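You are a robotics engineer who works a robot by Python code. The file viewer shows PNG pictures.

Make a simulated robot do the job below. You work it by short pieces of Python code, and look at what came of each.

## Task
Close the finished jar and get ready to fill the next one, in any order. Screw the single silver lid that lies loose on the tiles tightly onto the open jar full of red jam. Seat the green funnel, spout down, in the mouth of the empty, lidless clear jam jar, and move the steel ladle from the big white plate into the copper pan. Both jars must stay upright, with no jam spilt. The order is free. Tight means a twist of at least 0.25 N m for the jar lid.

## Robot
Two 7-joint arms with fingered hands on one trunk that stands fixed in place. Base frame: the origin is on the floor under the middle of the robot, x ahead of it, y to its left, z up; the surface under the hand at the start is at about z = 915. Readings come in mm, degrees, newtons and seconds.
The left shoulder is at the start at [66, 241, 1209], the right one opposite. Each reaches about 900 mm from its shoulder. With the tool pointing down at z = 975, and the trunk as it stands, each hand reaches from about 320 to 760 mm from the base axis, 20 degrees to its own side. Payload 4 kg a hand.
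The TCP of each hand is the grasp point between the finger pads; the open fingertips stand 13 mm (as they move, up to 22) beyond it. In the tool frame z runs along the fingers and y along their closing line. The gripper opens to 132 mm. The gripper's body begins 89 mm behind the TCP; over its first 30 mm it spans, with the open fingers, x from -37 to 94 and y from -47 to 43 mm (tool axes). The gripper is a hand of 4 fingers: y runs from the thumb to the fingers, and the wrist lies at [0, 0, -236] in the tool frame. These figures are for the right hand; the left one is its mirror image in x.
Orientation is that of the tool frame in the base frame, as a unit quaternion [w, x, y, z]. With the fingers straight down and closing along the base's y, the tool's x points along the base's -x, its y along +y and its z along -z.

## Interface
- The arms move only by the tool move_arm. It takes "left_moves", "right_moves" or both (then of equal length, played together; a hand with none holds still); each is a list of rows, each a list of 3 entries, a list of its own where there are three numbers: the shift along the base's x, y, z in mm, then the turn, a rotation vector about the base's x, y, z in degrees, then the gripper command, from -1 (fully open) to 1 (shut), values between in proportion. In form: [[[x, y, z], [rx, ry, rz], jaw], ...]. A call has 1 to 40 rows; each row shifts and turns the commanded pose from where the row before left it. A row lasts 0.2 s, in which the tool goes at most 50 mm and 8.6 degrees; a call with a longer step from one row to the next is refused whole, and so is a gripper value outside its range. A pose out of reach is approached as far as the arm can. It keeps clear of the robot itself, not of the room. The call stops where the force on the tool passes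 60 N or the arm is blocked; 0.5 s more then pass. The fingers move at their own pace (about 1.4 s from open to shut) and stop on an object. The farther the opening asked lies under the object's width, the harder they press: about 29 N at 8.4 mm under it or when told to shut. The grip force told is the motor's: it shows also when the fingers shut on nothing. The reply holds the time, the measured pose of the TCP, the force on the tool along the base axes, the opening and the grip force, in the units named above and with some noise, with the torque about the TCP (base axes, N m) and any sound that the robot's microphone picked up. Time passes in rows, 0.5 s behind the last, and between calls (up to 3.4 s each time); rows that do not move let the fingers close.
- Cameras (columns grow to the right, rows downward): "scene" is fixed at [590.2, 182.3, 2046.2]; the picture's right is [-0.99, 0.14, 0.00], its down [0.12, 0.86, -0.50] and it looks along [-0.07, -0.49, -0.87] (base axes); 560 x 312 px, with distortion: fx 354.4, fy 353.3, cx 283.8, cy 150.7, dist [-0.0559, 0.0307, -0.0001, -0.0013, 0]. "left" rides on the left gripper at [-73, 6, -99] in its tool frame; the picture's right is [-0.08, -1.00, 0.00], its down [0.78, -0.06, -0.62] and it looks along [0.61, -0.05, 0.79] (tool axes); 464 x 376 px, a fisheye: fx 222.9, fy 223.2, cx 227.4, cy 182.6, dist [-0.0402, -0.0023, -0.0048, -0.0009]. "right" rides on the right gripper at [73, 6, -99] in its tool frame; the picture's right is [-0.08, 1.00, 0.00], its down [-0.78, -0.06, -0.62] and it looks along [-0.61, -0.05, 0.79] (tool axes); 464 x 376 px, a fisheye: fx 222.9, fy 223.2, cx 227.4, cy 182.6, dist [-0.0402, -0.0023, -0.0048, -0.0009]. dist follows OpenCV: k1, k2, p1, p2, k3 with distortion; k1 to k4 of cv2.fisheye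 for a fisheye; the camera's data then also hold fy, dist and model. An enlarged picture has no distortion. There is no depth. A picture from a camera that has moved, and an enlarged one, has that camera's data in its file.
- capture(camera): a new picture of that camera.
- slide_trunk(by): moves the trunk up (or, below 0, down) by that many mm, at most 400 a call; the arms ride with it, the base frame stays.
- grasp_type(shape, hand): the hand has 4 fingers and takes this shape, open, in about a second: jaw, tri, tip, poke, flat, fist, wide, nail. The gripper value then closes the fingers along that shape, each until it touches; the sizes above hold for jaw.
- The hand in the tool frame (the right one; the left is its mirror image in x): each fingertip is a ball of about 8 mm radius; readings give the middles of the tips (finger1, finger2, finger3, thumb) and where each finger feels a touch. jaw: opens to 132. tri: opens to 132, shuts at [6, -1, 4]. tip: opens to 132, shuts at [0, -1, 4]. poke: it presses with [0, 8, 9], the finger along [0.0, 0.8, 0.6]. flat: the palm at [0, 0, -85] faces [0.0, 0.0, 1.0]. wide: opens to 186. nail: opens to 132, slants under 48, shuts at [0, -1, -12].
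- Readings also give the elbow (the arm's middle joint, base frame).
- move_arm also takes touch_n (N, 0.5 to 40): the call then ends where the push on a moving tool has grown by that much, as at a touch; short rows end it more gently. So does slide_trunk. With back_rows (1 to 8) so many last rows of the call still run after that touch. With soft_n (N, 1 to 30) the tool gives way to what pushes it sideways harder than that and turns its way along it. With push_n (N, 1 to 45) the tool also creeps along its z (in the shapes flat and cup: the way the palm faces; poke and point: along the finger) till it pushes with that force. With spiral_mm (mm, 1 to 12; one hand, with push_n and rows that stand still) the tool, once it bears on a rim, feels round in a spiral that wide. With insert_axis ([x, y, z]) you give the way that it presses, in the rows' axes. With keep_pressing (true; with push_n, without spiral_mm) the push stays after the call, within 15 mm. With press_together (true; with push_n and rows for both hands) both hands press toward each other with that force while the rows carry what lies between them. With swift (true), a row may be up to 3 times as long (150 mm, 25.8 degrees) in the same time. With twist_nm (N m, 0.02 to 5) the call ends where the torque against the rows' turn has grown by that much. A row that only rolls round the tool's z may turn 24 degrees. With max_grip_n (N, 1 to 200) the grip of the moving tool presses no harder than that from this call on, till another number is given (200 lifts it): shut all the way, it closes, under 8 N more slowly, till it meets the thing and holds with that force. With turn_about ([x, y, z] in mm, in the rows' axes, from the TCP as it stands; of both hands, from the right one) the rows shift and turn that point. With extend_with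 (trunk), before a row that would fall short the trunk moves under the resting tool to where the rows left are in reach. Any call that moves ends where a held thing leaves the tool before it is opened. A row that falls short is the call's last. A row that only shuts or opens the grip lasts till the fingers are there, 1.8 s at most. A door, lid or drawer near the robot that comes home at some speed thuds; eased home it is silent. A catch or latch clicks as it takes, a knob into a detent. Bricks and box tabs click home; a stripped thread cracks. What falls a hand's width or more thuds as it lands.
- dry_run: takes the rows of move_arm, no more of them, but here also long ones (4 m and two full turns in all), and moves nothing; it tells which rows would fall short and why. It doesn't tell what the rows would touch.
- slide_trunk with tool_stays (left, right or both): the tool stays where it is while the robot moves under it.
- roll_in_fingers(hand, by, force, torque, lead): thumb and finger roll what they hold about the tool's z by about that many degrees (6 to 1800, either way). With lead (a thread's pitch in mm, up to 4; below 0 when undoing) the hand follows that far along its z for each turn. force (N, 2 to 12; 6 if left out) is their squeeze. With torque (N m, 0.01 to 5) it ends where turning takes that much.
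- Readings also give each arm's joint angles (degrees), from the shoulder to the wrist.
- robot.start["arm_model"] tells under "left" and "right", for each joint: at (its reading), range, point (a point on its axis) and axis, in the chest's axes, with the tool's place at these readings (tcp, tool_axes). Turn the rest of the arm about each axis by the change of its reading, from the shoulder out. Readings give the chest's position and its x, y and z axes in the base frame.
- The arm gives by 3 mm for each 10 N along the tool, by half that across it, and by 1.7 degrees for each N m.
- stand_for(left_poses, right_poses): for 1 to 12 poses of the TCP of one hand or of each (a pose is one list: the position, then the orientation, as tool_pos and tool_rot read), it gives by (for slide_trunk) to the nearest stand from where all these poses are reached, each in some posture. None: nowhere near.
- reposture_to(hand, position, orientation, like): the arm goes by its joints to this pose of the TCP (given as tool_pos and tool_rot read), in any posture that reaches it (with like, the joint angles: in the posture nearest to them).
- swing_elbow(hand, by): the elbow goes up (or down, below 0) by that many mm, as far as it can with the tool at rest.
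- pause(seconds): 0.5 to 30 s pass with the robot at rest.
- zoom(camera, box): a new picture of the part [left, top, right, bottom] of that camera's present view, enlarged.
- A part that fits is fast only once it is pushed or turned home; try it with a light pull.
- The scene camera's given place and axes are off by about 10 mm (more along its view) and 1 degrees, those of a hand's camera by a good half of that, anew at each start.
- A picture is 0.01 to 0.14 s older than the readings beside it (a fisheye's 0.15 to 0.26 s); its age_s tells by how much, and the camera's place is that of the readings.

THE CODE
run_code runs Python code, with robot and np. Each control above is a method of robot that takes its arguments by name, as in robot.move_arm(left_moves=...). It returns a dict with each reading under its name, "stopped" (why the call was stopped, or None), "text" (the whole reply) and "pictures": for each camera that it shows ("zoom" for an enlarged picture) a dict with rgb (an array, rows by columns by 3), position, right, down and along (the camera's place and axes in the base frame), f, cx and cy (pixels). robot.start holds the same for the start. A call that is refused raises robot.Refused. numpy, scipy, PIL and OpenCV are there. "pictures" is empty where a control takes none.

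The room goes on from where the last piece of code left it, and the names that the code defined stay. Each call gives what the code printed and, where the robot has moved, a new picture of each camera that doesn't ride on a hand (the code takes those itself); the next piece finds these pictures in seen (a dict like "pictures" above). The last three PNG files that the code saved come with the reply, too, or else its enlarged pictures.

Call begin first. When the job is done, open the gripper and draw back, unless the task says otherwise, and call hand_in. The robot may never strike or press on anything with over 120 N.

Request:
begin()

```text
The code runs in /workdir/runs/start0.
t: 0.0
left_tool_pos: [390.1, -10.2, 1448.4]
left_tool_rot: [0.001, -0.001, 1.0, 0.0]
left_contact_force: [-0.3, 0.3, 0.1]
left_torque: [0.01, 0.01, -0.01]
left_grip_width: 131.8
left_finger_force: 0.1
left_shape: jaw
left_fingertips: [[-22.7, 74.4, 5.0], [0.0, 73.3, 5.2], [23.2, 73.8, 4.9], [-0.2, -76.2, 4.1]]
left_joint angles: [168.3, -9.5, 40.6, 47.6, -3.3, -114.6, 130.0]
left_elbow: [179.9, 164.4, 1526.3]
right_tool_pos: [378.5, -513.1, 1389.0]
right_tool_rot: [-0.001, 0.0, 1.0, 0.0]
right_contact_force: [0.6, 0.1, 0.5]
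right_torque: [-0.02, 0.03, 0.0]
right_grip_width: 132.1
right_finger_force: 0.1
right_shape: jaw
right_fingertips: [[22.9, 73.6, 4.6], [0.2, 73.8, 4.9], [-22.3, 74.3, 5.8], [0.0, -75.3, 3.8]]
right_joint angles: [147.3, -4.0, -89.3, 66.0, -140.3, 111.8, 18.0]
right_elbow: [271.9, -249.7, 1485.6]
trunk travel left (down, up): [-222.0, 129.0]
chest position: [46.3, 0.7, 1210.3]
chest axes: [[0.998, 0.0002, -0.0633], [-0.0002, 1.0, 0.0], [0.0633, 0.0, 0.998]]
at 0 s; pictures: scene
```

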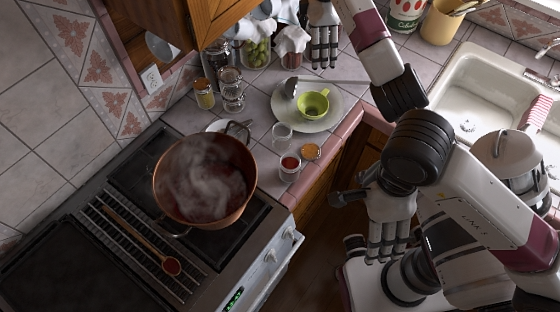

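```python
from PIL import Image
import cv2
print(robot.start.keys())
print(robot.start['arm_model'])
def save(p,name,scale=1):
    im=Image.fromarray(np.asarray(p['rgb']).astype(np.uint8))
    if scale!=1: im=im.resize((int(im.width*scale),int(im.height*scale)),Image.LANCZOS)
    im.save(name)
r=robot.zoom(camera='scene',box=[200,50,380,200])
print(r['text'])
p=r['pictures']['zoom'];print({k:v for k,v in p.items() if k!='rgb'},p['rgb'].shape)
save(p,'z1.png')
for c in ['left','right']:
    r=robot.capture(camera=c);p=r['pictures'][c];print({k:v for k,v in p.items() if k!='rgb'});save(p,c+'.png',2)
```

```text
dict_keys(['stopped', 'text', 't', 'left_tool_pos', 'left_tool_rot', 'left_contact_force', 'left_torque', 'left_grip_width', 'left_finger_force', 'left_shape', 'left_fingertips', 'left_joint angles', 'left_elbow', 'right_tool_pos', 'right_tool_rot', 'right_contact_force', 'right_torque', 'right_grip_width', 'right_finger_force', 'right_shape', 'right_fingertips', 'right_joint angles', 'right_elbow', 'trunk travel left (down, up)', 'chest position', 'chest axes', 'pictures', 'arm_model'])
{'left': {'at': [168.34, -9.46, 40.59, 47.65, -3.3, -114.57, 130.03], 'range': [[-66.0, 170.0], [-23.0, 147.0], [-147.0, 147.0], [2.0, 144.0], [-164.0, 164.0], [-115.0, 115.0], [-172.0, 172.0]], 'point': [[20.0, 170.2, 0.0], [20.0, 241.2, 0.0], [40.5, 224.3, 99.5], [110.4, 165.3, 323.7], [167.8, 115.4, 397.3], [311.7, -10.6, 496.4], [315.3, -10.6, 441.6]], 'axis': [[0.0, -1.0, 0.0], [-0.9794, 0.0, 0.2021], [-0.1994, 0.1643, -0.966], [0.6624, 0.7491, -0.0093], [-0.668, 0.585, -0.46], [-0.6418, -0.7657, -0.0418], [-0.0648, -0.0001, 0.9979]], 'slides': [False, False, False, False, False, False, False], 'tcp': [327.0, -10.6, 260.6], 'tool_axes': [[-0.9979, 0.0, -0.0648], [0.0, 1.0, 0.0001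], [0.0648, 0.0001, -0.9979]]}, 'right': {'at': [147.3, -3.97, -89.25, 65.97, -140.31, 111.79, 18.04], 'range': [[-66.0, 170.0], [-23.0, 147.0], [-147.0, 147.0], [2.0, 144.0], [-164.0, 164.0], [-115.0, 115.0], [-172.0, 172.0]], 'point': [[20.0, -170.2, 0.0], [20.0, -241.2, 0.0], [75.5, -234.1, 86.4], [206.4, -247.8, 289.7], [247.5, -323.0, 351.8], [304.3, -513.2, 435.5], [307.8, -513.2, 380.6]], 'axis': [[0.0, -1.0, 0.0], [0.8415, 0.0, -0.5402], [0.5389, 0.0692, 0.8395], [0.841, 0.013, -0.5409], [0.2636, -0.8829, 0.3886], [0.9489, 0.3098, 0.0602], [0.0633, 0.0, -0.998]], 'slides': [False, False, False, False, False, False, False], 'tcp': [319.3, -513.2, 199.6], 'tool_axes': [[-0.998, -0.0002, -0.0633], [-0.0002, 1.0, 0.0], [0.0633, 0.0, -0.998]]}}
2.06 times; it has an f, cx and cy of its own
{'position': array([ 590.2,  182.3, 2046.2]), 'right': array([-0.9905,  0.1375,  0.    ]), 'down': array([ 0.1191,  0.858 , -0.4996]), 'along': array([-0.0687, -0.4948, -0.8663]), 'f': 728.8, 'cx': 266.7, 'cy': 209.5, 'age_s': 0.116} (312, 560, 3)
{'position': array([ 461.4,   -5.1, 1548.3]), 'right': array([ 7.70e-02, -9.97e-01, -2.00e-04]), 'down': array([-0.7856, -0.0608,  0.6158]), 'along': array([-0.6139, -0.0473, -0.788 ]), 'f': 222.9, 'cx': 227.4, 'cy': 182.6, 'fy': 223.2, 'dist': array([-0.0402, -0.0023, -0.0048, -0.0009]), 'model': 'fisheye', 'age_s': 0.181}
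{'position': array([ 303.2, -507.5, 1488.6]), 'right': array([ 7.74e-02,  9.97e-01, -6.00e-04]), 'down': array([ 0.7857, -0.0606,  0.6157]), 'along': array([ 0.6138, -0.0481, -0.788 ]), 'f': 222.9, 'cx': 227.4, 'cy': 182.6, 'fy': 223.2, 'dist': array([-0.0402, -0.0023, -0.0048, -0.0009]), 'model': 'fisheye', 'age_s': 0.183}
at 0 s; pictures: z1.png, left.png, right.png
```

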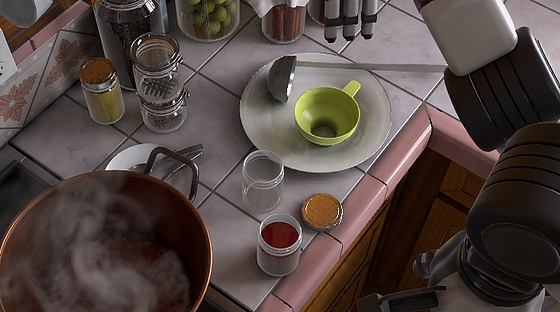

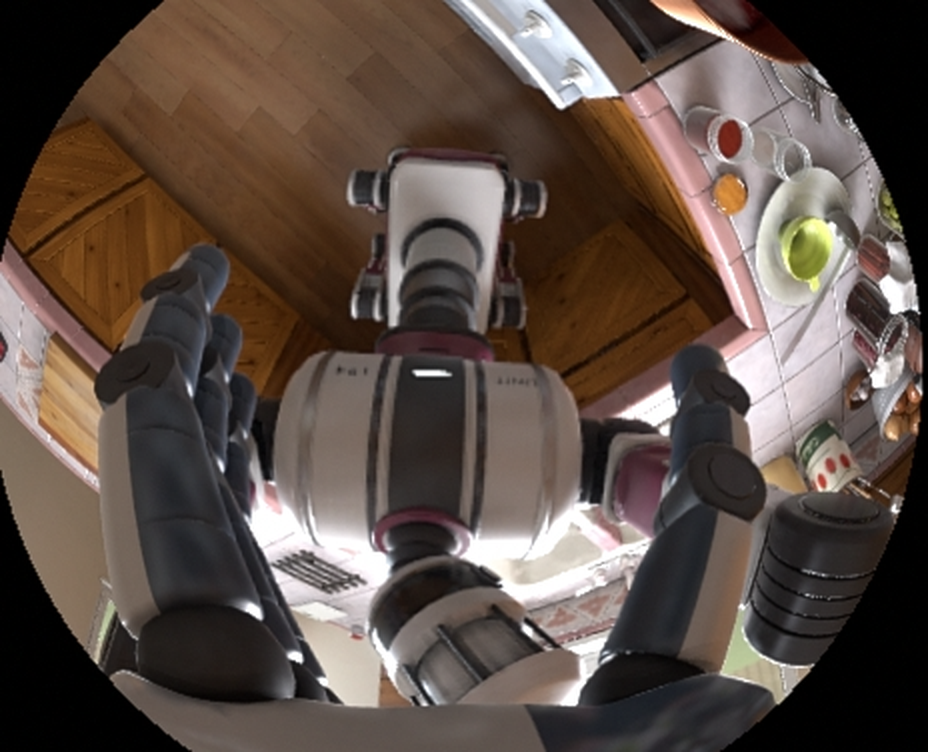

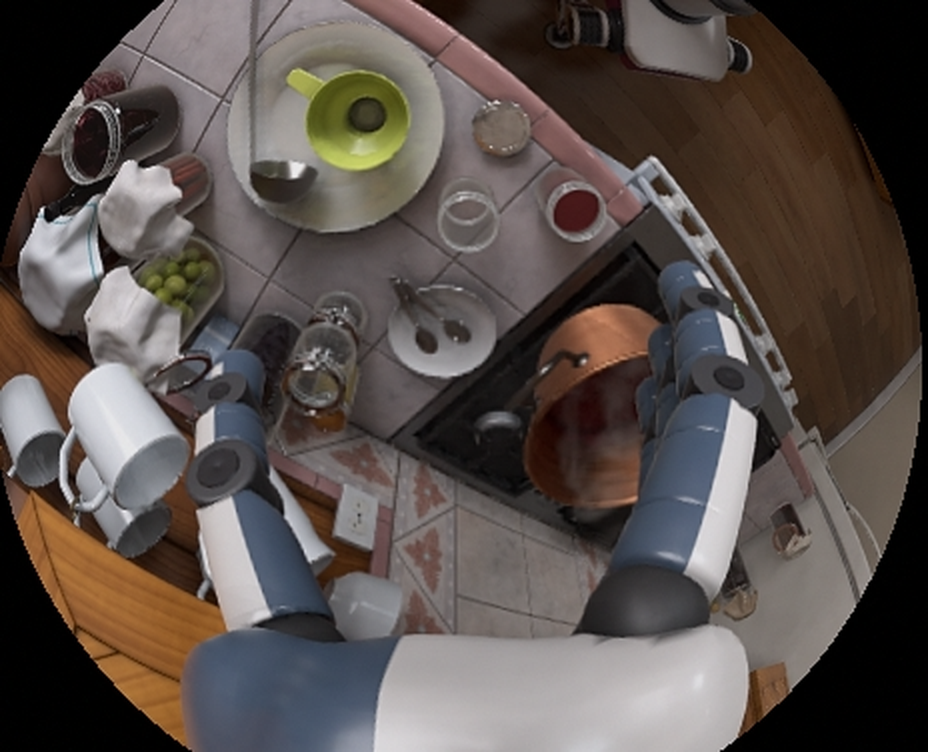

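```python
from scipy.spatial.transform import Rotation as Rot
np.set_printoptions(precision=1,suppress=True,linewidth=160)
def ray(p,u,v):
    f=p['f'];fy=p.get('fy',f)
    K=np.array([[f,0,p['cx']],[0,fy,p['cy']],[0,0,1.]])
    pt=np.array([[[u,v]]],float)
    if p.get('model')=='fisheye':
        x,y=(u-p['cx'])/f,(v-p['cy'])/fy
        td=np.hypot(x,y);k=p['dist'];t=td
        for _ in range(30):
            t=td/(1+k[0]*t**2+k[1]*t**4+k[2]*t**6+k[3]*t**8)
        s=np.sin(t)/max(td,1e-9);c=np.array([x*s,y*s,np.cos(t)])
    elif 'dist' in p:
        x,y=cv2.undistortPoints(pt,K,np.array(p['dist'],float))[0,0];c=np.array([x,y,1])
    else: c=np.array([(u-p['cx'])/f,(v-p['cy'])/fy,1])
    d=c[0]*np.array(p['right'])+c[1]*np.array(p['down'])+c[2]*np.array(p['along'])
    return np.array(p['position'],float),d/np.linalg.norm(d)
def onz(p,u,v,z):
    o,d=ray(p,u,v);return o+d*(z-o[2])/d[2]
def proj(p,X):
    X=np.atleast_2d(X)-np.array(p['position']);c=np.stack([X@np.array(p[k]) for k in('right','down','along')],1)
    f=p['f'];fy=p.get('fy',f)
    if p.get('model')=='fisheye':
        r=np.hypot(c[:,0],c[:,1]);t=np.arctan2(r,c[:,2]);k=p['dist'];td=t*(1+k[0]*t**2+k[1]*t**4+k[2]*t**6+k[3]*t**8)
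        x=c[:,0]/r*td;y=c[:,1]/r*td
    else:
        x=c[:,0]/c[:,2];y=c[:,1]/c[:,2]
        if 'dist' in p:
            k1,k2,p1,p2,k3=p['dist'];r2=x*x+y*y;g=1+k1*r2+k2*r2**2+k3*r2**3
            x,y=x*g+2*p1*x*y+p2*(r2+2*x*x),y*g+p1*(r2+2*y*y)+2*p2*x*y
    return np.stack([x*f+p['cx'],y*fy+p['cy']],1)
def tri(*obs):
    A=np.zeros((3,3));b=np.zeros(3);rs=[]
    for p,u,v in obs:
        o,d=ray(p,u,v);M=np.eye(3)-np.outer(d,d);A+=M;b+=M@o;rs.append((o,M))
    X=np.linalg.solve(A,b);return X,[round(float(np.linalg.norm(M@(X-o))),1) for o,M in rs]
def zoom(c,box,name=None,scale=1):
    p=robot.zoom(camera=c,box=box)['pictures']['zoom']
    if name: save(p,name,scale)
    return p
def cap(c,name=None,scale=2):
    p=robot.capture(camera=c)['pictures'][c]
    if name: save(p,name,scale)
    return p
zs=zoom('scene',[255,105,345,190],'a.png',2)
zr=zoom('right',[200,35,320,135],'b.png',2)
zr2=zoom('right',[100,0,235,125],'c.png',2)
for p in (zs,zr,zr2): print({k:v for k,v in p.items() if k!='rgb'},p['rgb'].shape)
```

```text
{'position': array([ 590.2,  182.3, 2046.2]), 'right': array([-1. ,  0.1,  0. ]), 'down': array([ 0.1,  0.9, -0.5]), 'along': array([-0.1, -0.5, -0.9]), 'f': 1292.3, 'cx': 220.4, 'cy': 167.5, 'age_s': 0.116} (312, 560, 3)
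{'position': array([ 303.2, -507.5, 1488.6]), 'right': array([ 0.1,  1. , -0. ]), 'down': array([ 0.8, -0.1,  0.6]), 'along': array([ 0.6, -0. , -0.8]), 'f': 661.6, 'cx': 98.8, 'cy': 594.6, 'age_s': 0.183} (464, 464, 3)
{'position': array([ 303.2, -507.5, 1488.6]), 'right': array([ 0.1,  1. , -0. ]), 'down': array([ 0.8, -0.1,  0.6]), 'along': array([ 0.6, -0. , -0.8]), 'f': 390.7, 'cx': 420.9, 'cy': 567.4, 'age_s': 0.183} (464, 464, 3)
at 0 s; pictures: a.png, b.png, c.png
```

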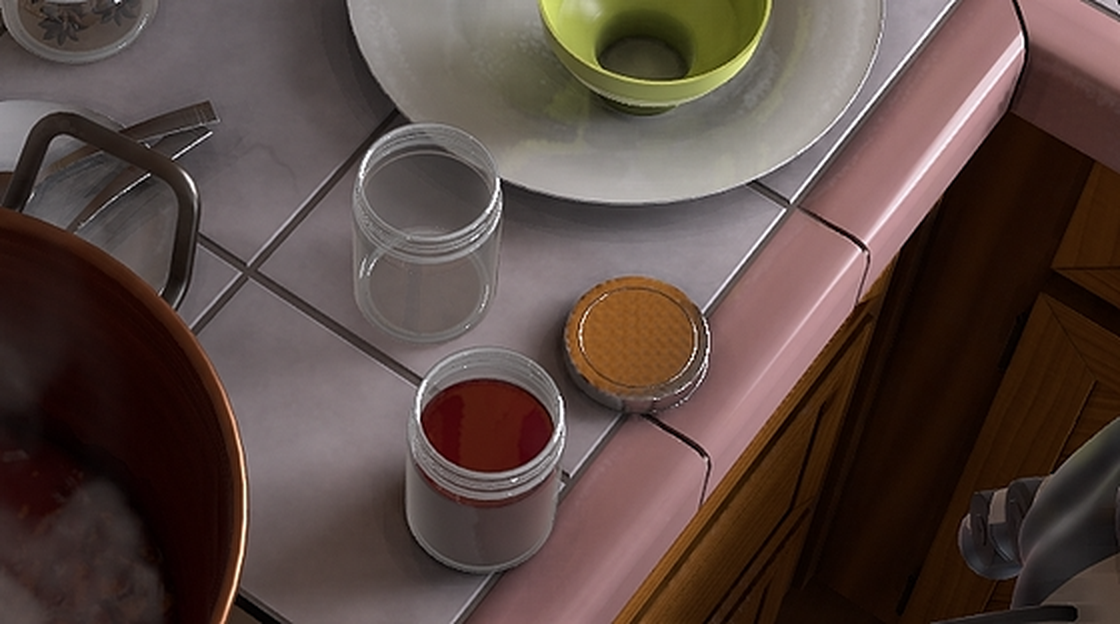

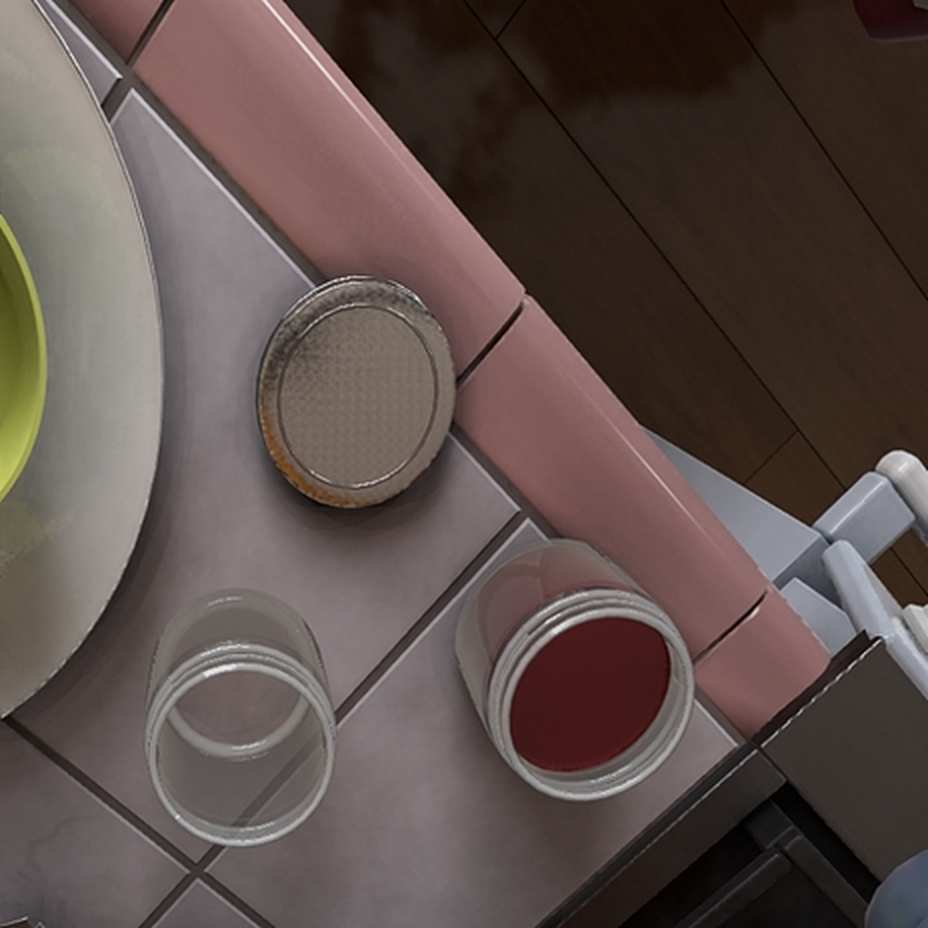

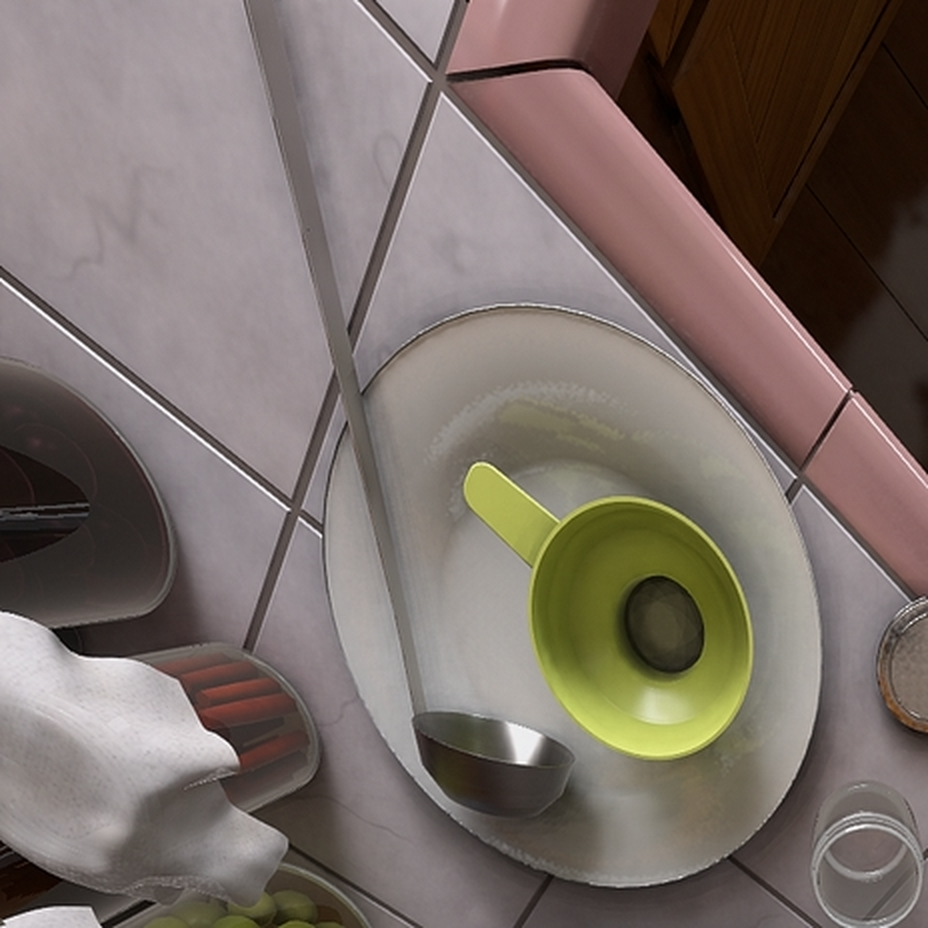

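```python
def S(p,u,v,s=2): return (p,(u+.5)/s-.5,(v+.5)/s-.5)
print('lid top',tri(S(zs,636,338),S(zr,358,397)))
print('jam rim',tri(S(zs,489,411),S(zr,597,704)))
print('empty rim',tri(S(zs,429,180),S(zr,240,754)))
print('tile cross',tri(S(zs,248,271),S(zr,199,869)))
print('tile T',tri(S(zs,795,205),S(zr,125,82)), tri(S(zs,795,205),S(zr2,800,478)))
zl=zoom('left',[330,40,440,150],'a.png',2)
zs2=zoom('scene',[265,55,400,140],'b.png',2)
zs3=zoom('scene',[130,110,290,250],'c.png',2)
```

```text
lid top (array([ 390.8, -455.8,  894.2]), [10.1, 10.1])
jam rim (array([ 483. , -375. ,  986.9]), [8.0, 8.0])
empty rim (array([ 493.6, -509.8,  979.8]), [7.6, 7.6])
tile cross (array([ 587.6, -533.6,  875. ]), [8.0, 8.0])
tile T (array([ 289.5, -535.3,  878.9]), [9.4, 9.4]) (array([ 288.9, -534.8,  879.3]), [10.2, 10.2])
at 0 s; pictures: a.png, b.png, c.png
```

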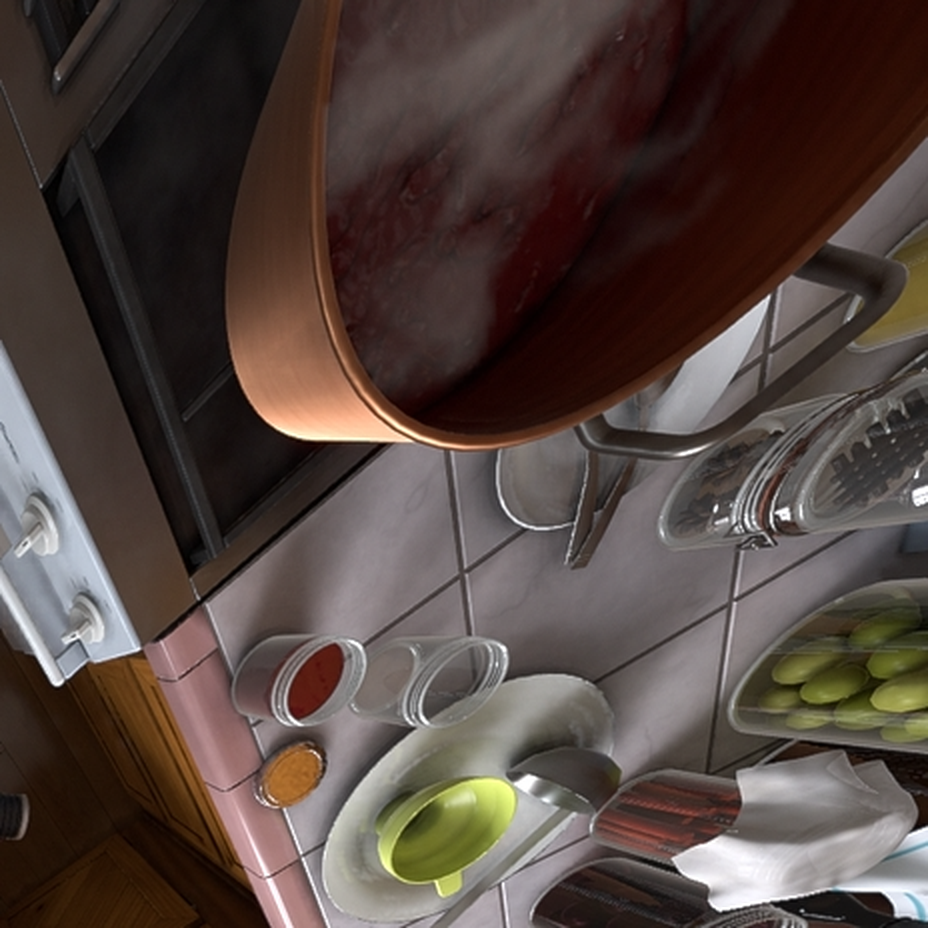

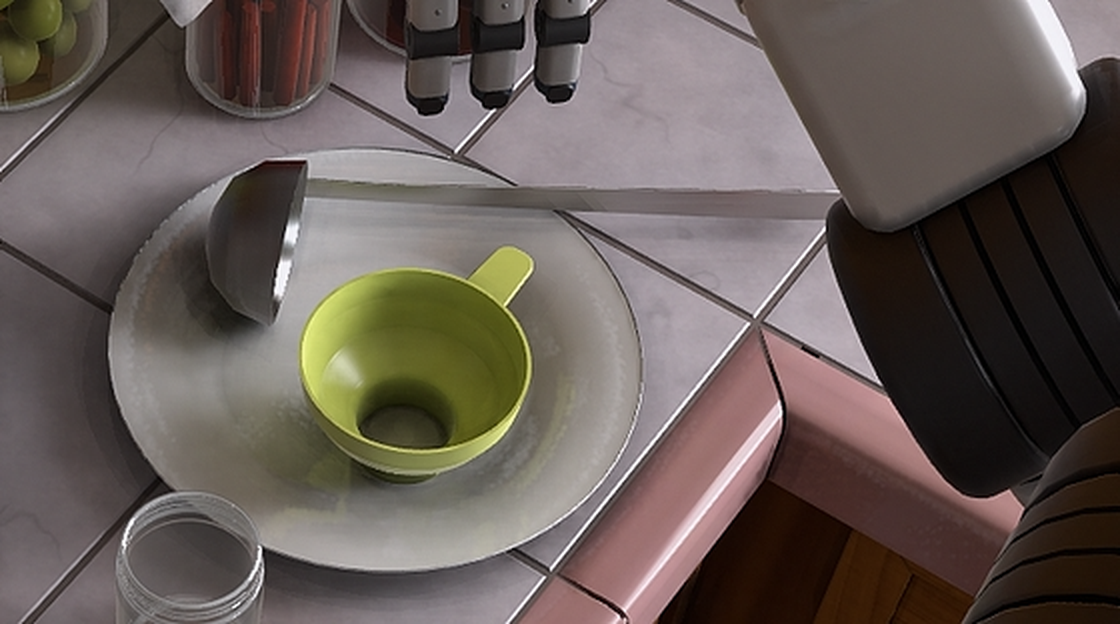

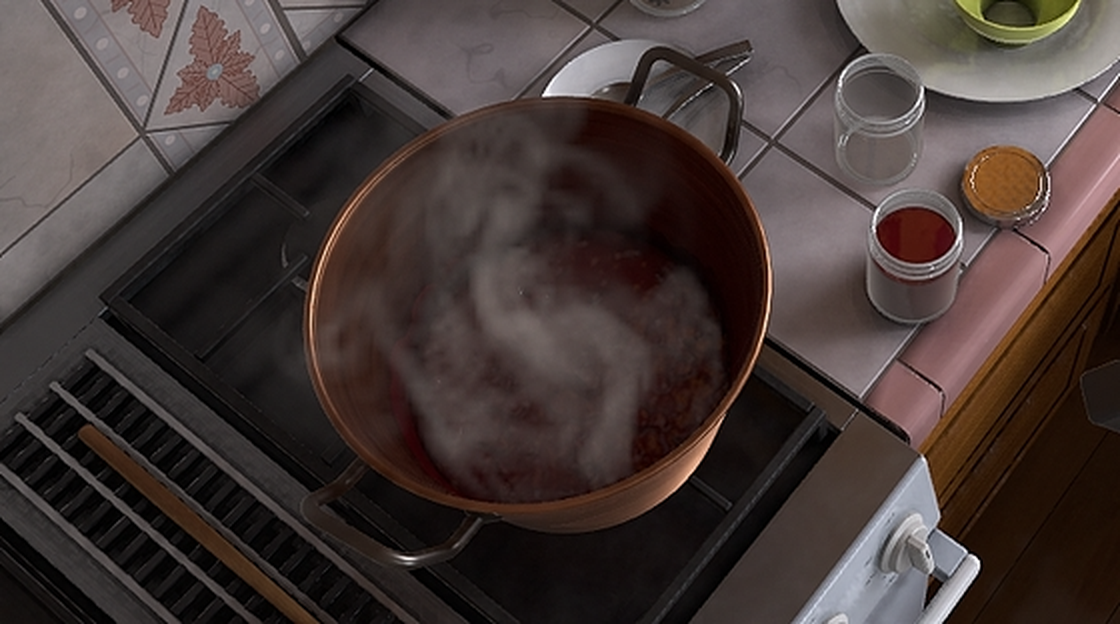

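```python
R0=cap('right'); L0=cap('left'); S0=cap('scene','a.png',2.5)
zs4=zoom('scene',[100,0,330,130],'b.png',2)
def Rq(q): return Rot.from_quat([q[1],q[2],q[3],q[0]])
def Q(R):
    q=R.as_quat();return [float(q[3]),float(q[0]),float(q[1]),float(q[2])]
print(tri(S(zs,248,271),S(zr,199,869),S(zl,465,570)))
print(tri(S(zr,199,869),S(zl,465,570)))
print(onz(*S(zr,199,869),915),onz(*S(zs,248,271),915),onz(*S(zl,465,570),915))
```

```text
(array([ 572.8, -531.5,  903.7]), [22.1, 6.0, 20.2])
(array([ 554.9, -526.7,  928.8]), [1.2, 1.2])
[ 562.3 -527.5  915. ] [ 593.4 -515.2  915. ] [ 555.9 -537.5  915. ]
at 0 s; pictures: a.png, b.png
```

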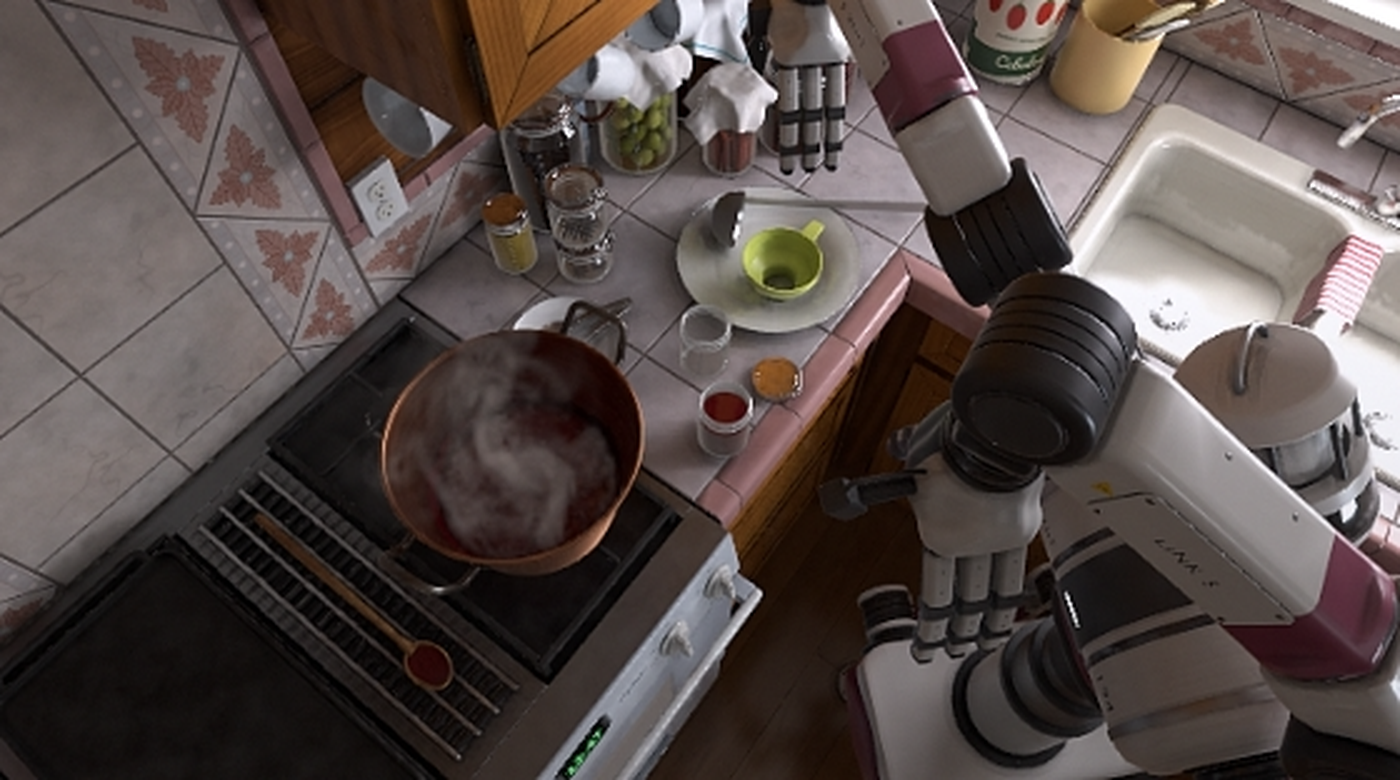

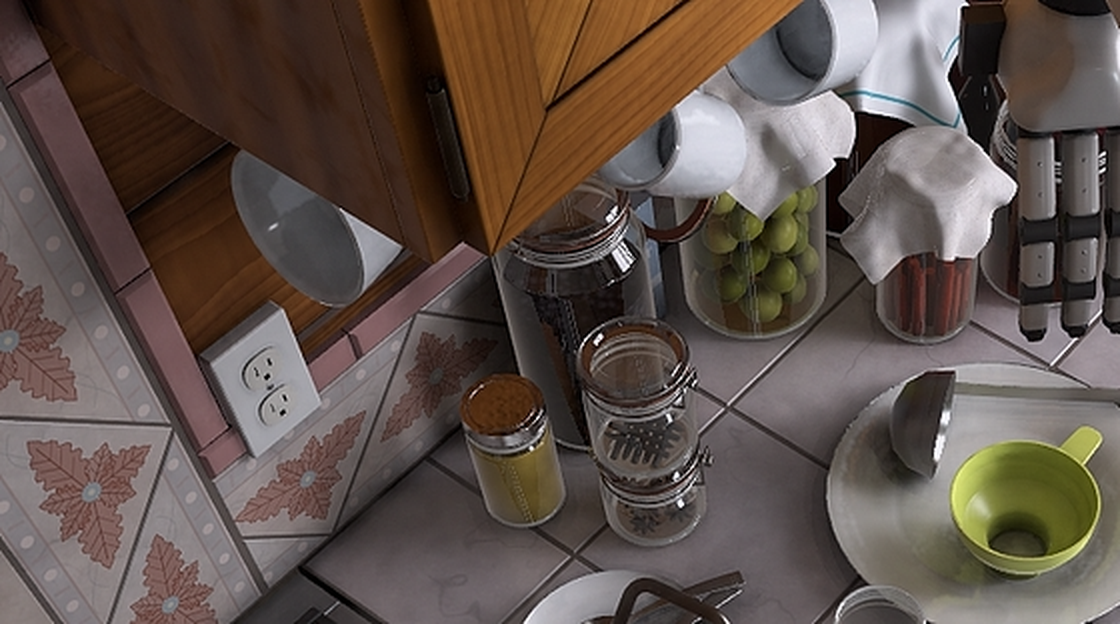

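```python
st=dict(robot.start)
jaw={'left':-1.,'right':-1.}
def upd(r):
    for k,v in r.items():
        if k not in('pictures',): st[k]=v
    return r
def pose(h): return np.array(st[h+'_tool_pos'],float),Rq(st[h+'_tool_rot'])
def show(r=None,hs=('right',)):
    r=r or st
    for h in hs:
        R=Rq(r[h+'_tool_rot']).as_matrix()
        print(h,'pos',np.array(r[h+'_tool_pos']),'x',np.round(R[:,0],3).tolist(),'z',np.round(R[:,2],3).tolist(),'F',r[h+'_contact_force'],'T',r[h+'_torque'],'w',r[h+'_grip_width'],'gf',r[h+'_finger_force'],'\n   J',r[h+'_joint angles'],'el',r[h+'_elbow'])
    if r.get('stopped'): print('STOPPED',r['stopped'])
def rows_to(h,p=None,R=None,j=None,step=30,astep=6,start=None,n=None):
    p0,R0=start or pose(h)
    p=p0 if p is None else np.array(p,float);R=R0 if R is None else R
    d=p-p0;rv=(R*R0.inv()).as_rotvec(degrees=True)
    n=n or max(1,int(np.ceil(max(np.linalg.norm(d)/step,np.linalg.norm(rv)/astep))))
    j=jaw[h] if j is None else j
    return [[(d/n).tolist(),(rv/n).tolist(),float(j)] for _ in range(n)]
def mv(h,rows,quiet=False,**kw):
    for i in range(0,len(rows),40):
        r=upd(robot.move_arm(**{h+'_moves':rows[i:i+40]},**kw))
        jaw[h]=rows[i:i+40][-1][2]
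        if r['stopped']: break
    if not quiet: show(r,(h,))
    return r
def go(h,p=None,R=None,j=None,step=30,astep=6,quiet=False,**kw):
    return mv(h,rows_to(h,p,R,j,step,astep),quiet,**kw)
def dry(h,wps,start=None):
    s=start or pose(h);rows=[]
    for p,R in wps:
        rows+=rows_to(h,p,R,start=s,step=400,astep=60);s=(np.array(p,float),R)
    r=robot.dry_run(**{h+'_moves':rows});print(len(rows),r['text']);return r
DOWN=Rot.from_matrix(np.array([[-1,0,0],[0,1,0],[0,0,-1.]]))
def yaw(a): return Rot.from_euler('z',a,degrees=True)*DOWN
for a in (-90,-60,-30,0,30,60,90):
    print(a);dry('right',[([400,-480,1200],yaw(0)),([400,-480,1200],yaw(a)),([400,-470,1000],yaw(a))])
```

```text
-90
4 every row is in reach
right fingertips at the last pose, as now bent (base frame): [[473.0, -447.0, 995.0], [473.0, -470.0, 995.0], [473.0, -493.0, 995.0], [324.0, -470.0, 996.0]]
-60
3 every row is in reach
right fingertips at the last pose, as now bent (base frame): [[452.0, -413.0, 995.0], [463.0, -433.0, 995.0], [475.0, -453.0, 995.0], [334.0, -508.0, 996.0]]
-30
3 every row is in reach
right fingertips at the last pose, as now bent (base frame): [[416.0, -395.0, 995.0], [436.0, -406.0, 995.0], [456.0, -418.0, 995.0], [362.0, -535.0, 996.0]]
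0
3 every row is in reach
right fingertips at the last pose, as now bent (base frame): [[376.0, -396.0, 995.0], [399.0, -396.0, 995.0], [422.0, -396.0, 995.0], [399.0, -545.0, 996.0]]
30
3 every row is in reach
right fingertips at the last pose, as now bent (base frame): [[342.0, -418.0, 995.0], [362.0, -406.0, 995.0], [382.0, -395.0, 995.0], [437.0, -535.0, 996.0]]
60
3 every row is in reach
right fingertips at the last pose, as now bent (base frame): [[324.0, -453.0, 995.0], [335.0, -433.0, 995.0], [347.0, -413.0, 995.0], [464.0, -508.0, 996.0]]
90
4 every row is in reach
right fingertips at the last pose, as now bent (base frame): [[325.0, -493.0, 995.0], [325.0, -470.0, 995.0], [325.0, -447.0, 995.0], [474.0, -470.0, 996.0]]
at 0 s; pictures: scene
```

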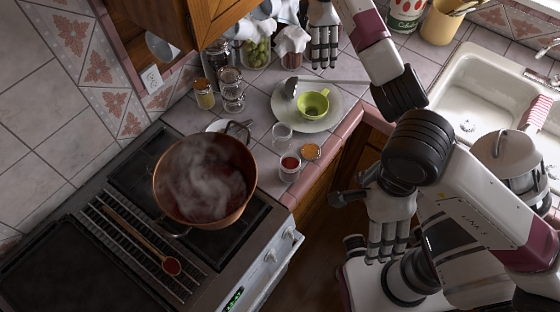

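```python
views=[]
def view(h='right',name=None):
    r=upd(robot.pause(seconds=0.5))
    p=cap(h,name);p['tool']=pose(h);p['hand']=h;views.append(p);return p
R0['tool']=pose('right');R0['hand']='right';views.append(R0)
go('right',[330,-470,1220],yaw(0));view(name='a.png')
go('right',[330,-470,1220],yaw(-40));view(name='b.png')
go('right',[400,-380,1180],yaw(-40));view(name='c.png')
```

```text
right pos [ 329.3 -468.8 1219.7] x [-1.0, -0.002, -0.0] z [0.0, 0.0, -1.0] F [0.1, -0.9, 0.0] T [0.0, 0.01, -0.01] w 132.1 gf 0.1 
   J [155.1, -17.1, -70.7, 110.3, -146.6, 77.8, 14.1] el [235.4, -167.3, 1501.4]
right pos [ 330.7 -470.  1220.8] x [-0.765, 0.645, -0.005] z [0.002, -0.005, -1.0] F [0.0, 0.2, -0.1] T [-0.01, -0.01, 0.01] w 132.1 gf 0.1 
   J [154.3, -17.4, -71.3, 110.4, -145.9, 77.8, 53.7] el [240.9, -168.4, 1497.8]
right pos [ 399.2 -381.5 1178.4] x [-0.77, 0.638, 0.001] z [-0.003, -0.001, -1.0] F [-0.2, -0.4, -0.1] T [-0.01, 0.06, -0.02] w 132.1 gf 0.0 
   J [164.9, -17.1, -41.6, 112.8, -152.8, 66.3, 79.9] el [194.3, -163.9, 1517.6]
at 8 s; pictures: scene, a.png, b.png, c.png
```

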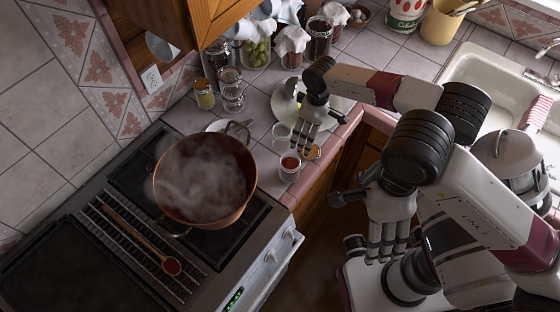

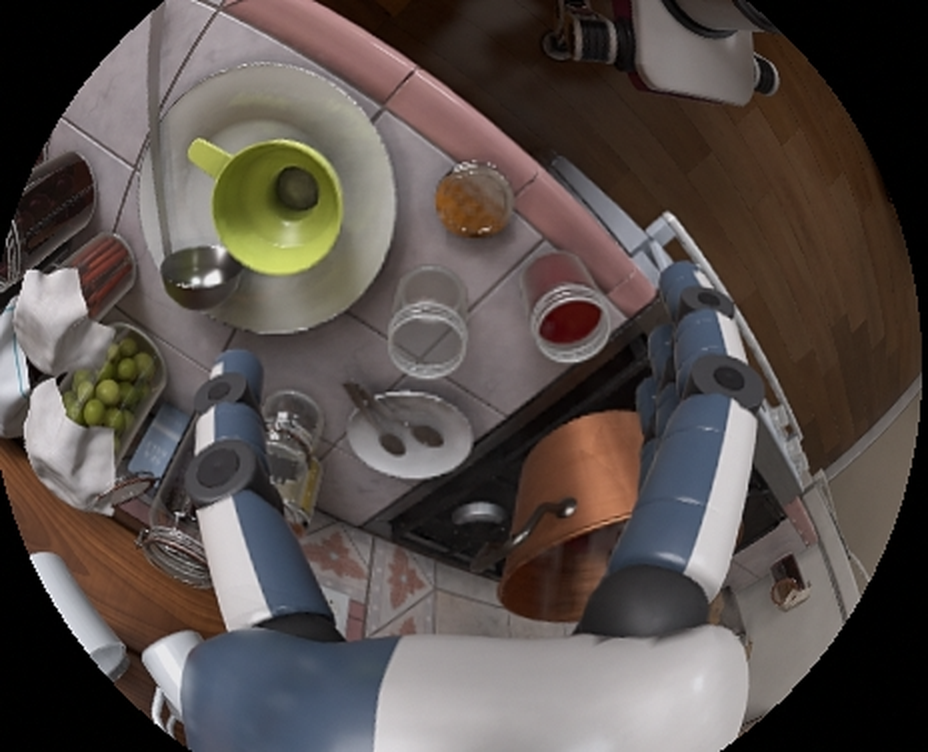

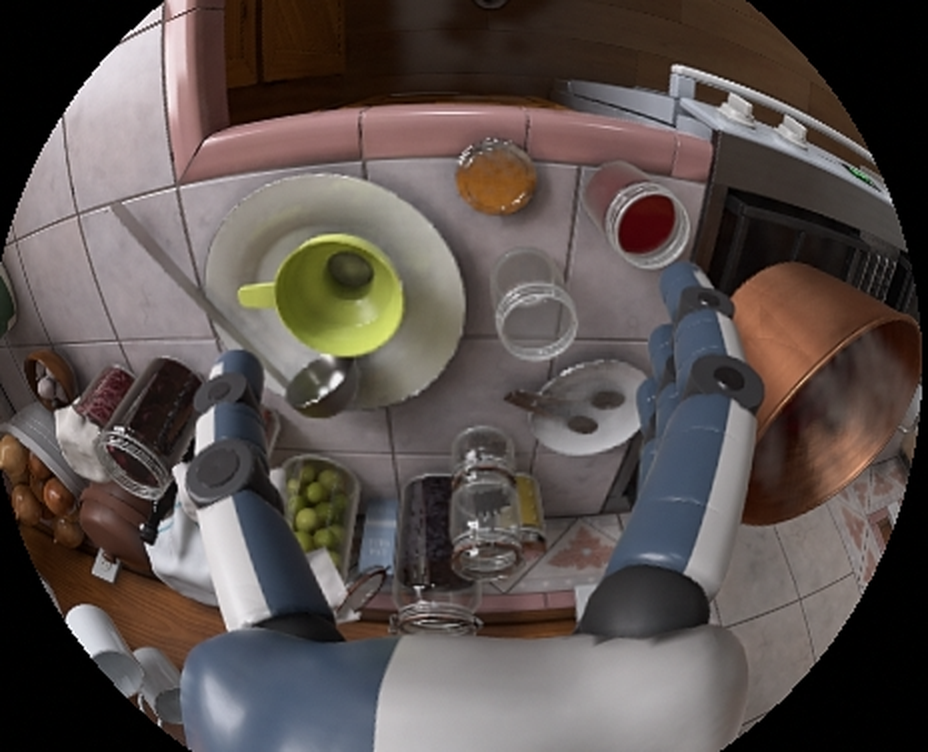

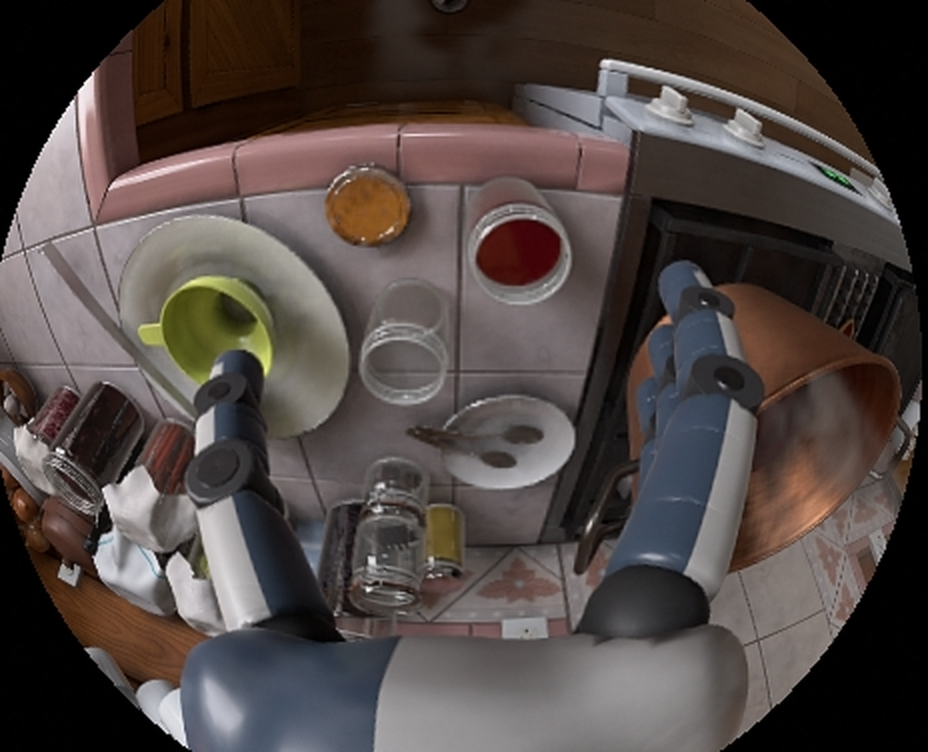

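```python
def ortho(p,x0,x1,y0,y1,z,res=1.0):
    # image: col -> -y (y1..y0), row -> -x (x1..x0)
    xs=np.arange(x1,x0,-res);ys=np.arange(y1,y0,-res)
    X,Y=np.meshgrid(xs,ys,indexing='ij')
    uv=proj(p,np.stack([X.ravel(),Y.ravel(),np.full(X.size,z)],1)).reshape(X.shape+(2,)).astype(np.float32)
    return cv2.remap(np.asarray(p['rgb']).astype(np.uint8),uv[...,0],uv[...,1],cv2.INTER_CUBIC)
def gridimg(im,x0,x1,y0,y1,res,stepg=50):
    im=im.copy()
    for x in np.arange(np.ceil(x0/stepg)*stepg,x1,stepg):
        r=int((x1-x)/res);cv2.line(im,(0,r),(8,r),(0,255,255),1);cv2.putText(im,str(int(x)),(10,r+4),0,0.35,(0,255,255),1)
        for y in np.arange(np.ceil(y0/stepg)*stepg,y1,stepg):
            c=int((y1-y)/res);cv2.circle(im,(c,r),1,(0,255,255),-1)
    for y in np.arange(np.ceil(y0/stepg)*stepg,y1,stepg):
        c=int((y1-y)/res);cv2.putText(im,str(int(y)),(c-15,12),0,0.35,(0,255,255),1)
    return im
B=(100,750,-900,-250)
ims=[gridimg(ortho(v,*B,915,1.0),*B,1.0) for v in views]
Image.fromarray(np.vstack([np.hstack(ims[:2]),np.hstack(ims[2:4])])).save('a.png')
```

```text
at 8 s; pictures: a.png
```

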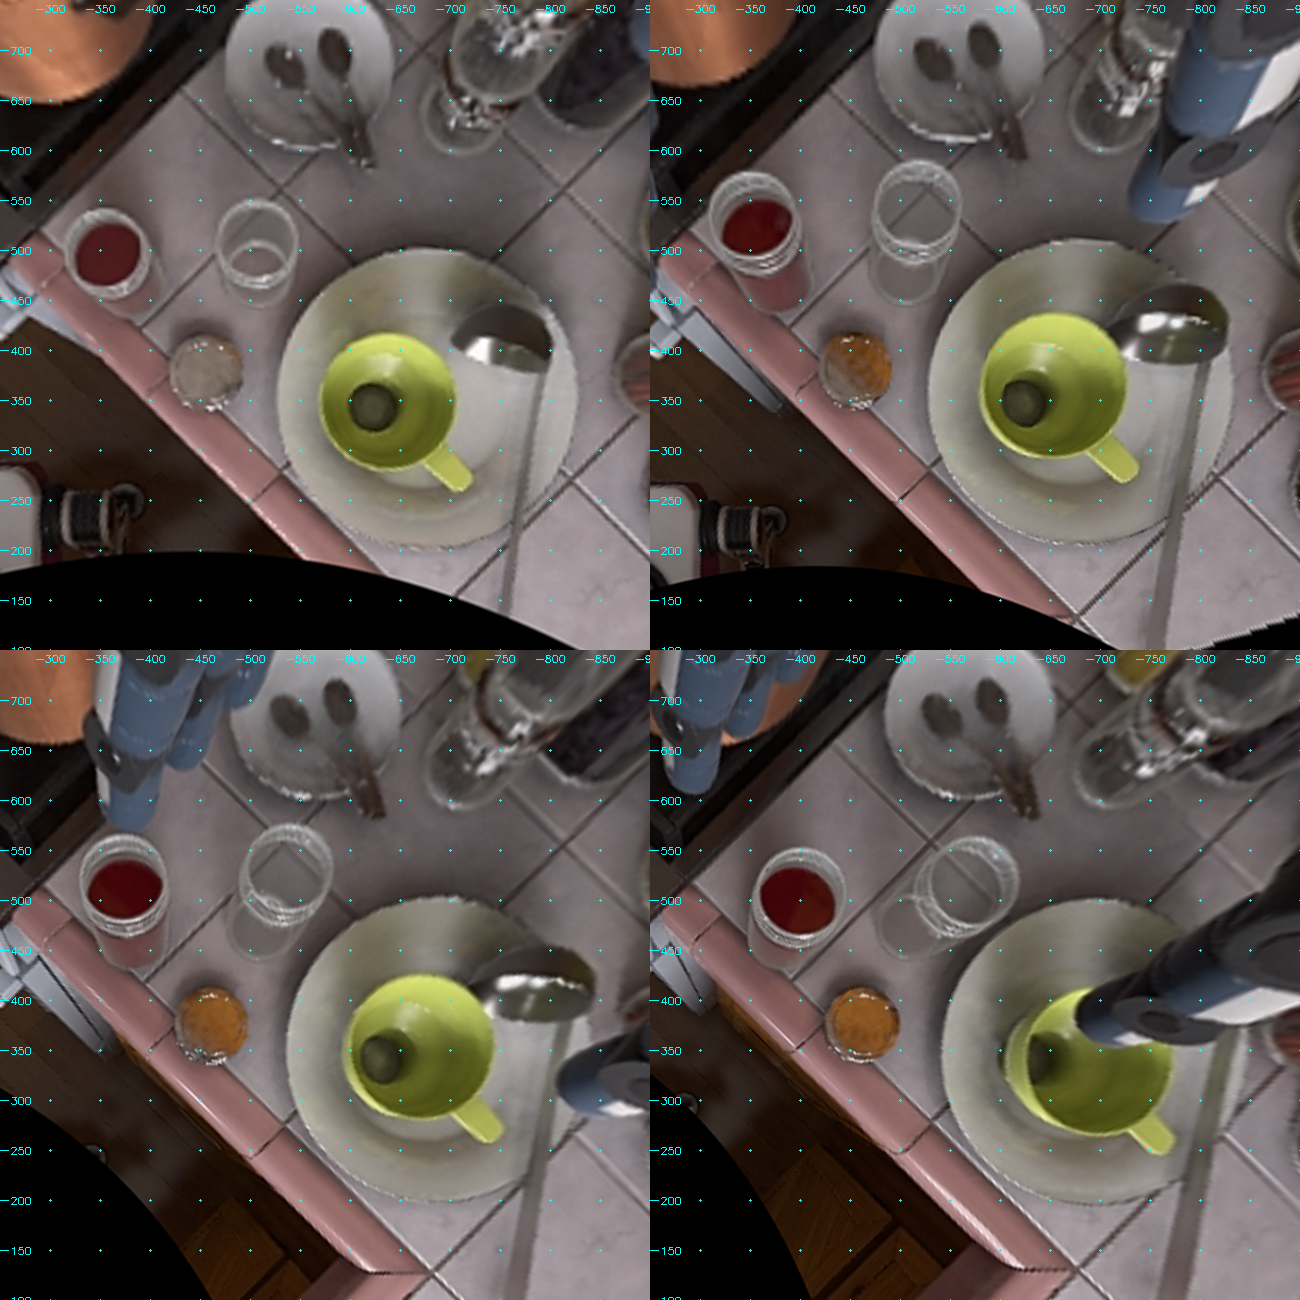

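```python
LM={'A':(560,-530,915),'B':(278,-533,915),'C':(128,-678,915),'D':(268,-823,915),'E':(487,-296,915),'F':(555,-815,915),'G':(425,-388,915),'H':(663,-430,915)}
OB={'lid':((377,-459,925),55),'jam':((468,-380,975),70),'emp':((480,-510,975),70),'fun':((340,-630,970),110),'bowl':((395,-745,960),75),'hend':((80,-750,930),90)}
def zat(h,p,X,rad):
    X=np.array(X,float);pts=X+rad*np.array([[1,0,0],[-1,0,0],[0,1,0],[0,-1,0],[0,0,.7],[0,0,-.7]])
    uv=proj(p,pts);c=proj(p,X)[0]
    W,H=(464,376) if h!='scene' else (560,312)
    d=X-p['position'];ang=np.degrees(np.arccos(d@p['along']/np.linalg.norm(d)))
    if ang>60 or not(5<c[0]<W-5 and 5<c[1]<H-5): return None
    lo=np.maximum(uv.min(0),0);hi=np.minimum(uv.max(0),[W,H])
    try: return robot.zoom(camera=h,box=[float(lo[0]),float(lo[1]),float(hi[0]),float(hi[1])])['pictures']['zoom']
    except robot.Refused as e: print(e);return None
V=[]
def survey(h='right',obs=None,lms=True):
    p=view(h);d={'full':p,'tool':p['tool'],'hand':h}
    if lms:
        for k,X in LM.items(): d[k]=zat(h,p,X,35)
    for k,(X,r) in (OB if obs is None else obs).items(): d[k]=zat(h,p,X,r)
    V.append(d);return d
import time;t0=time.time()
survey();print(time.time()-t0)
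go('right',[330,-560,1170],yaw(-90));survey()
go('right',[330,-560,1170],yaw(-40));survey()
go('right',[400,-500,1170],yaw(20));survey()
print([[k for k in d if d[k] is None] for d in V])
```

```text
26.44993805885315
right pos [ 330.2 -559.8 1170.6] x [0.006, 1.0, 0.004] z [-0.001, 0.004, -1.0] F [-0.5, 0.7, -0.6] T [0.0, 0.01, 0.02] w 132.1 gf 0.1 
   J [145.9, -3.0, -75.6, 102.8, -140.9, 73.7, 95.6] el [282.6, -252.7, 1475.1]
right pos [ 330.6 -558.7 1170.8] x [-0.767, 0.641, -0.003] z [0.001, -0.003, -1.0] F [0.1, -0.5, 0.0] T [-0.01, 0.04, 0.02] w 132.1 gf 0.0 
   J [147.4, -2.9, -74.4, 103.3, -142.3, 72.1, 45.9] el [280.6, -250.0, 1480.8]
right pos [ 399.6 -501.4 1169.4] x [-0.939, -0.343, 0.004] z [-0.004, -0.003, -1.0] F [-0.1, 0.8, -0.5] T [-0.03, -0.01, 0.01] w 132.1 gf 0.1 
   J [149.1, -8.1, -61.9, 101.2, -144.4, 71.3, 1.1] el [273.1, -219.1, 1483.5]
[[], ['E', 'G', 'H', 'jam'], [], ['C', 'D', 'hend']]
at 16 s; pictures: scene, 090_zoom.png, 091_zoom.png, 092_zoom.png
```

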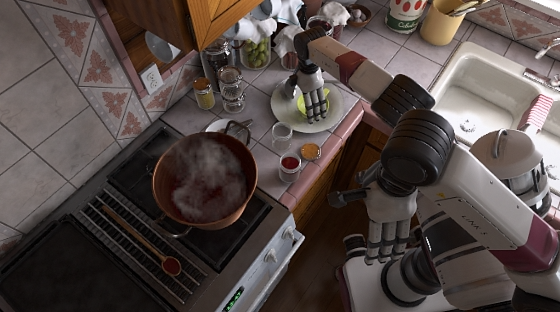

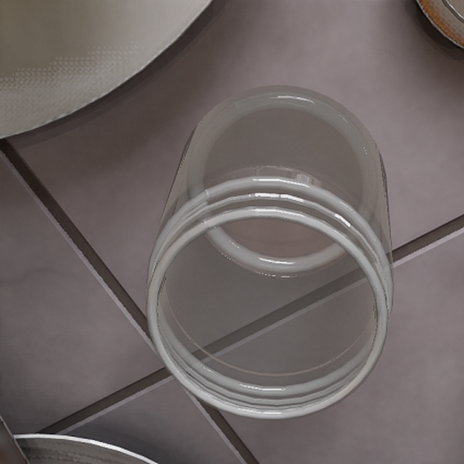

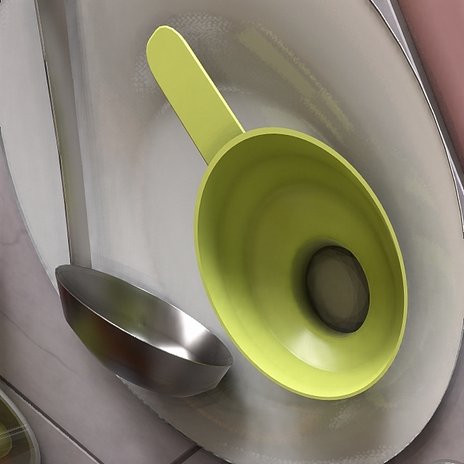

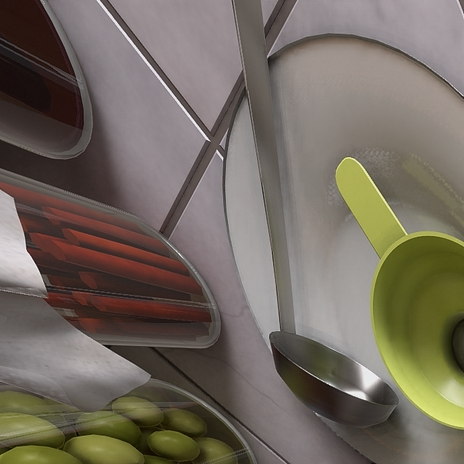

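```python
go('right',[430,-430,1150],yaw(60));survey()
def patch(p,X,rad=25,res=0.33):
    if p is None: return np.zeros((len(np.arange(rad,-rad,-res)),)*2+(3,),np.uint8)
    return ortho(p,X[0]-rad,X[0]+rad,X[1]-rad,X[1]+rad,X[2],res)
rows=[np.hstack([patch(d[k],LM[k]) for k in LM]) for d in V]
Image.fromarray(np.vstack(rows)).save('a.png');print(rows[0].shape)
```

```text
right pos [ 429.9 -430.  1149.3] x [-0.498, -0.867, -0.005] z [0.001, 0.005, -1.0] F [0.3, -0.1, -0.3] T [0.01, 0.03, -0.01] w 132.1 gf 0.1 
   J [154.3, -12.1, -47.9, 105.9, -147.4, 65.4, -26.4] el [252.0, -193.4, 1495.4]
(152, 1216, 3)
at 19 s; pictures: scene, a.png
```

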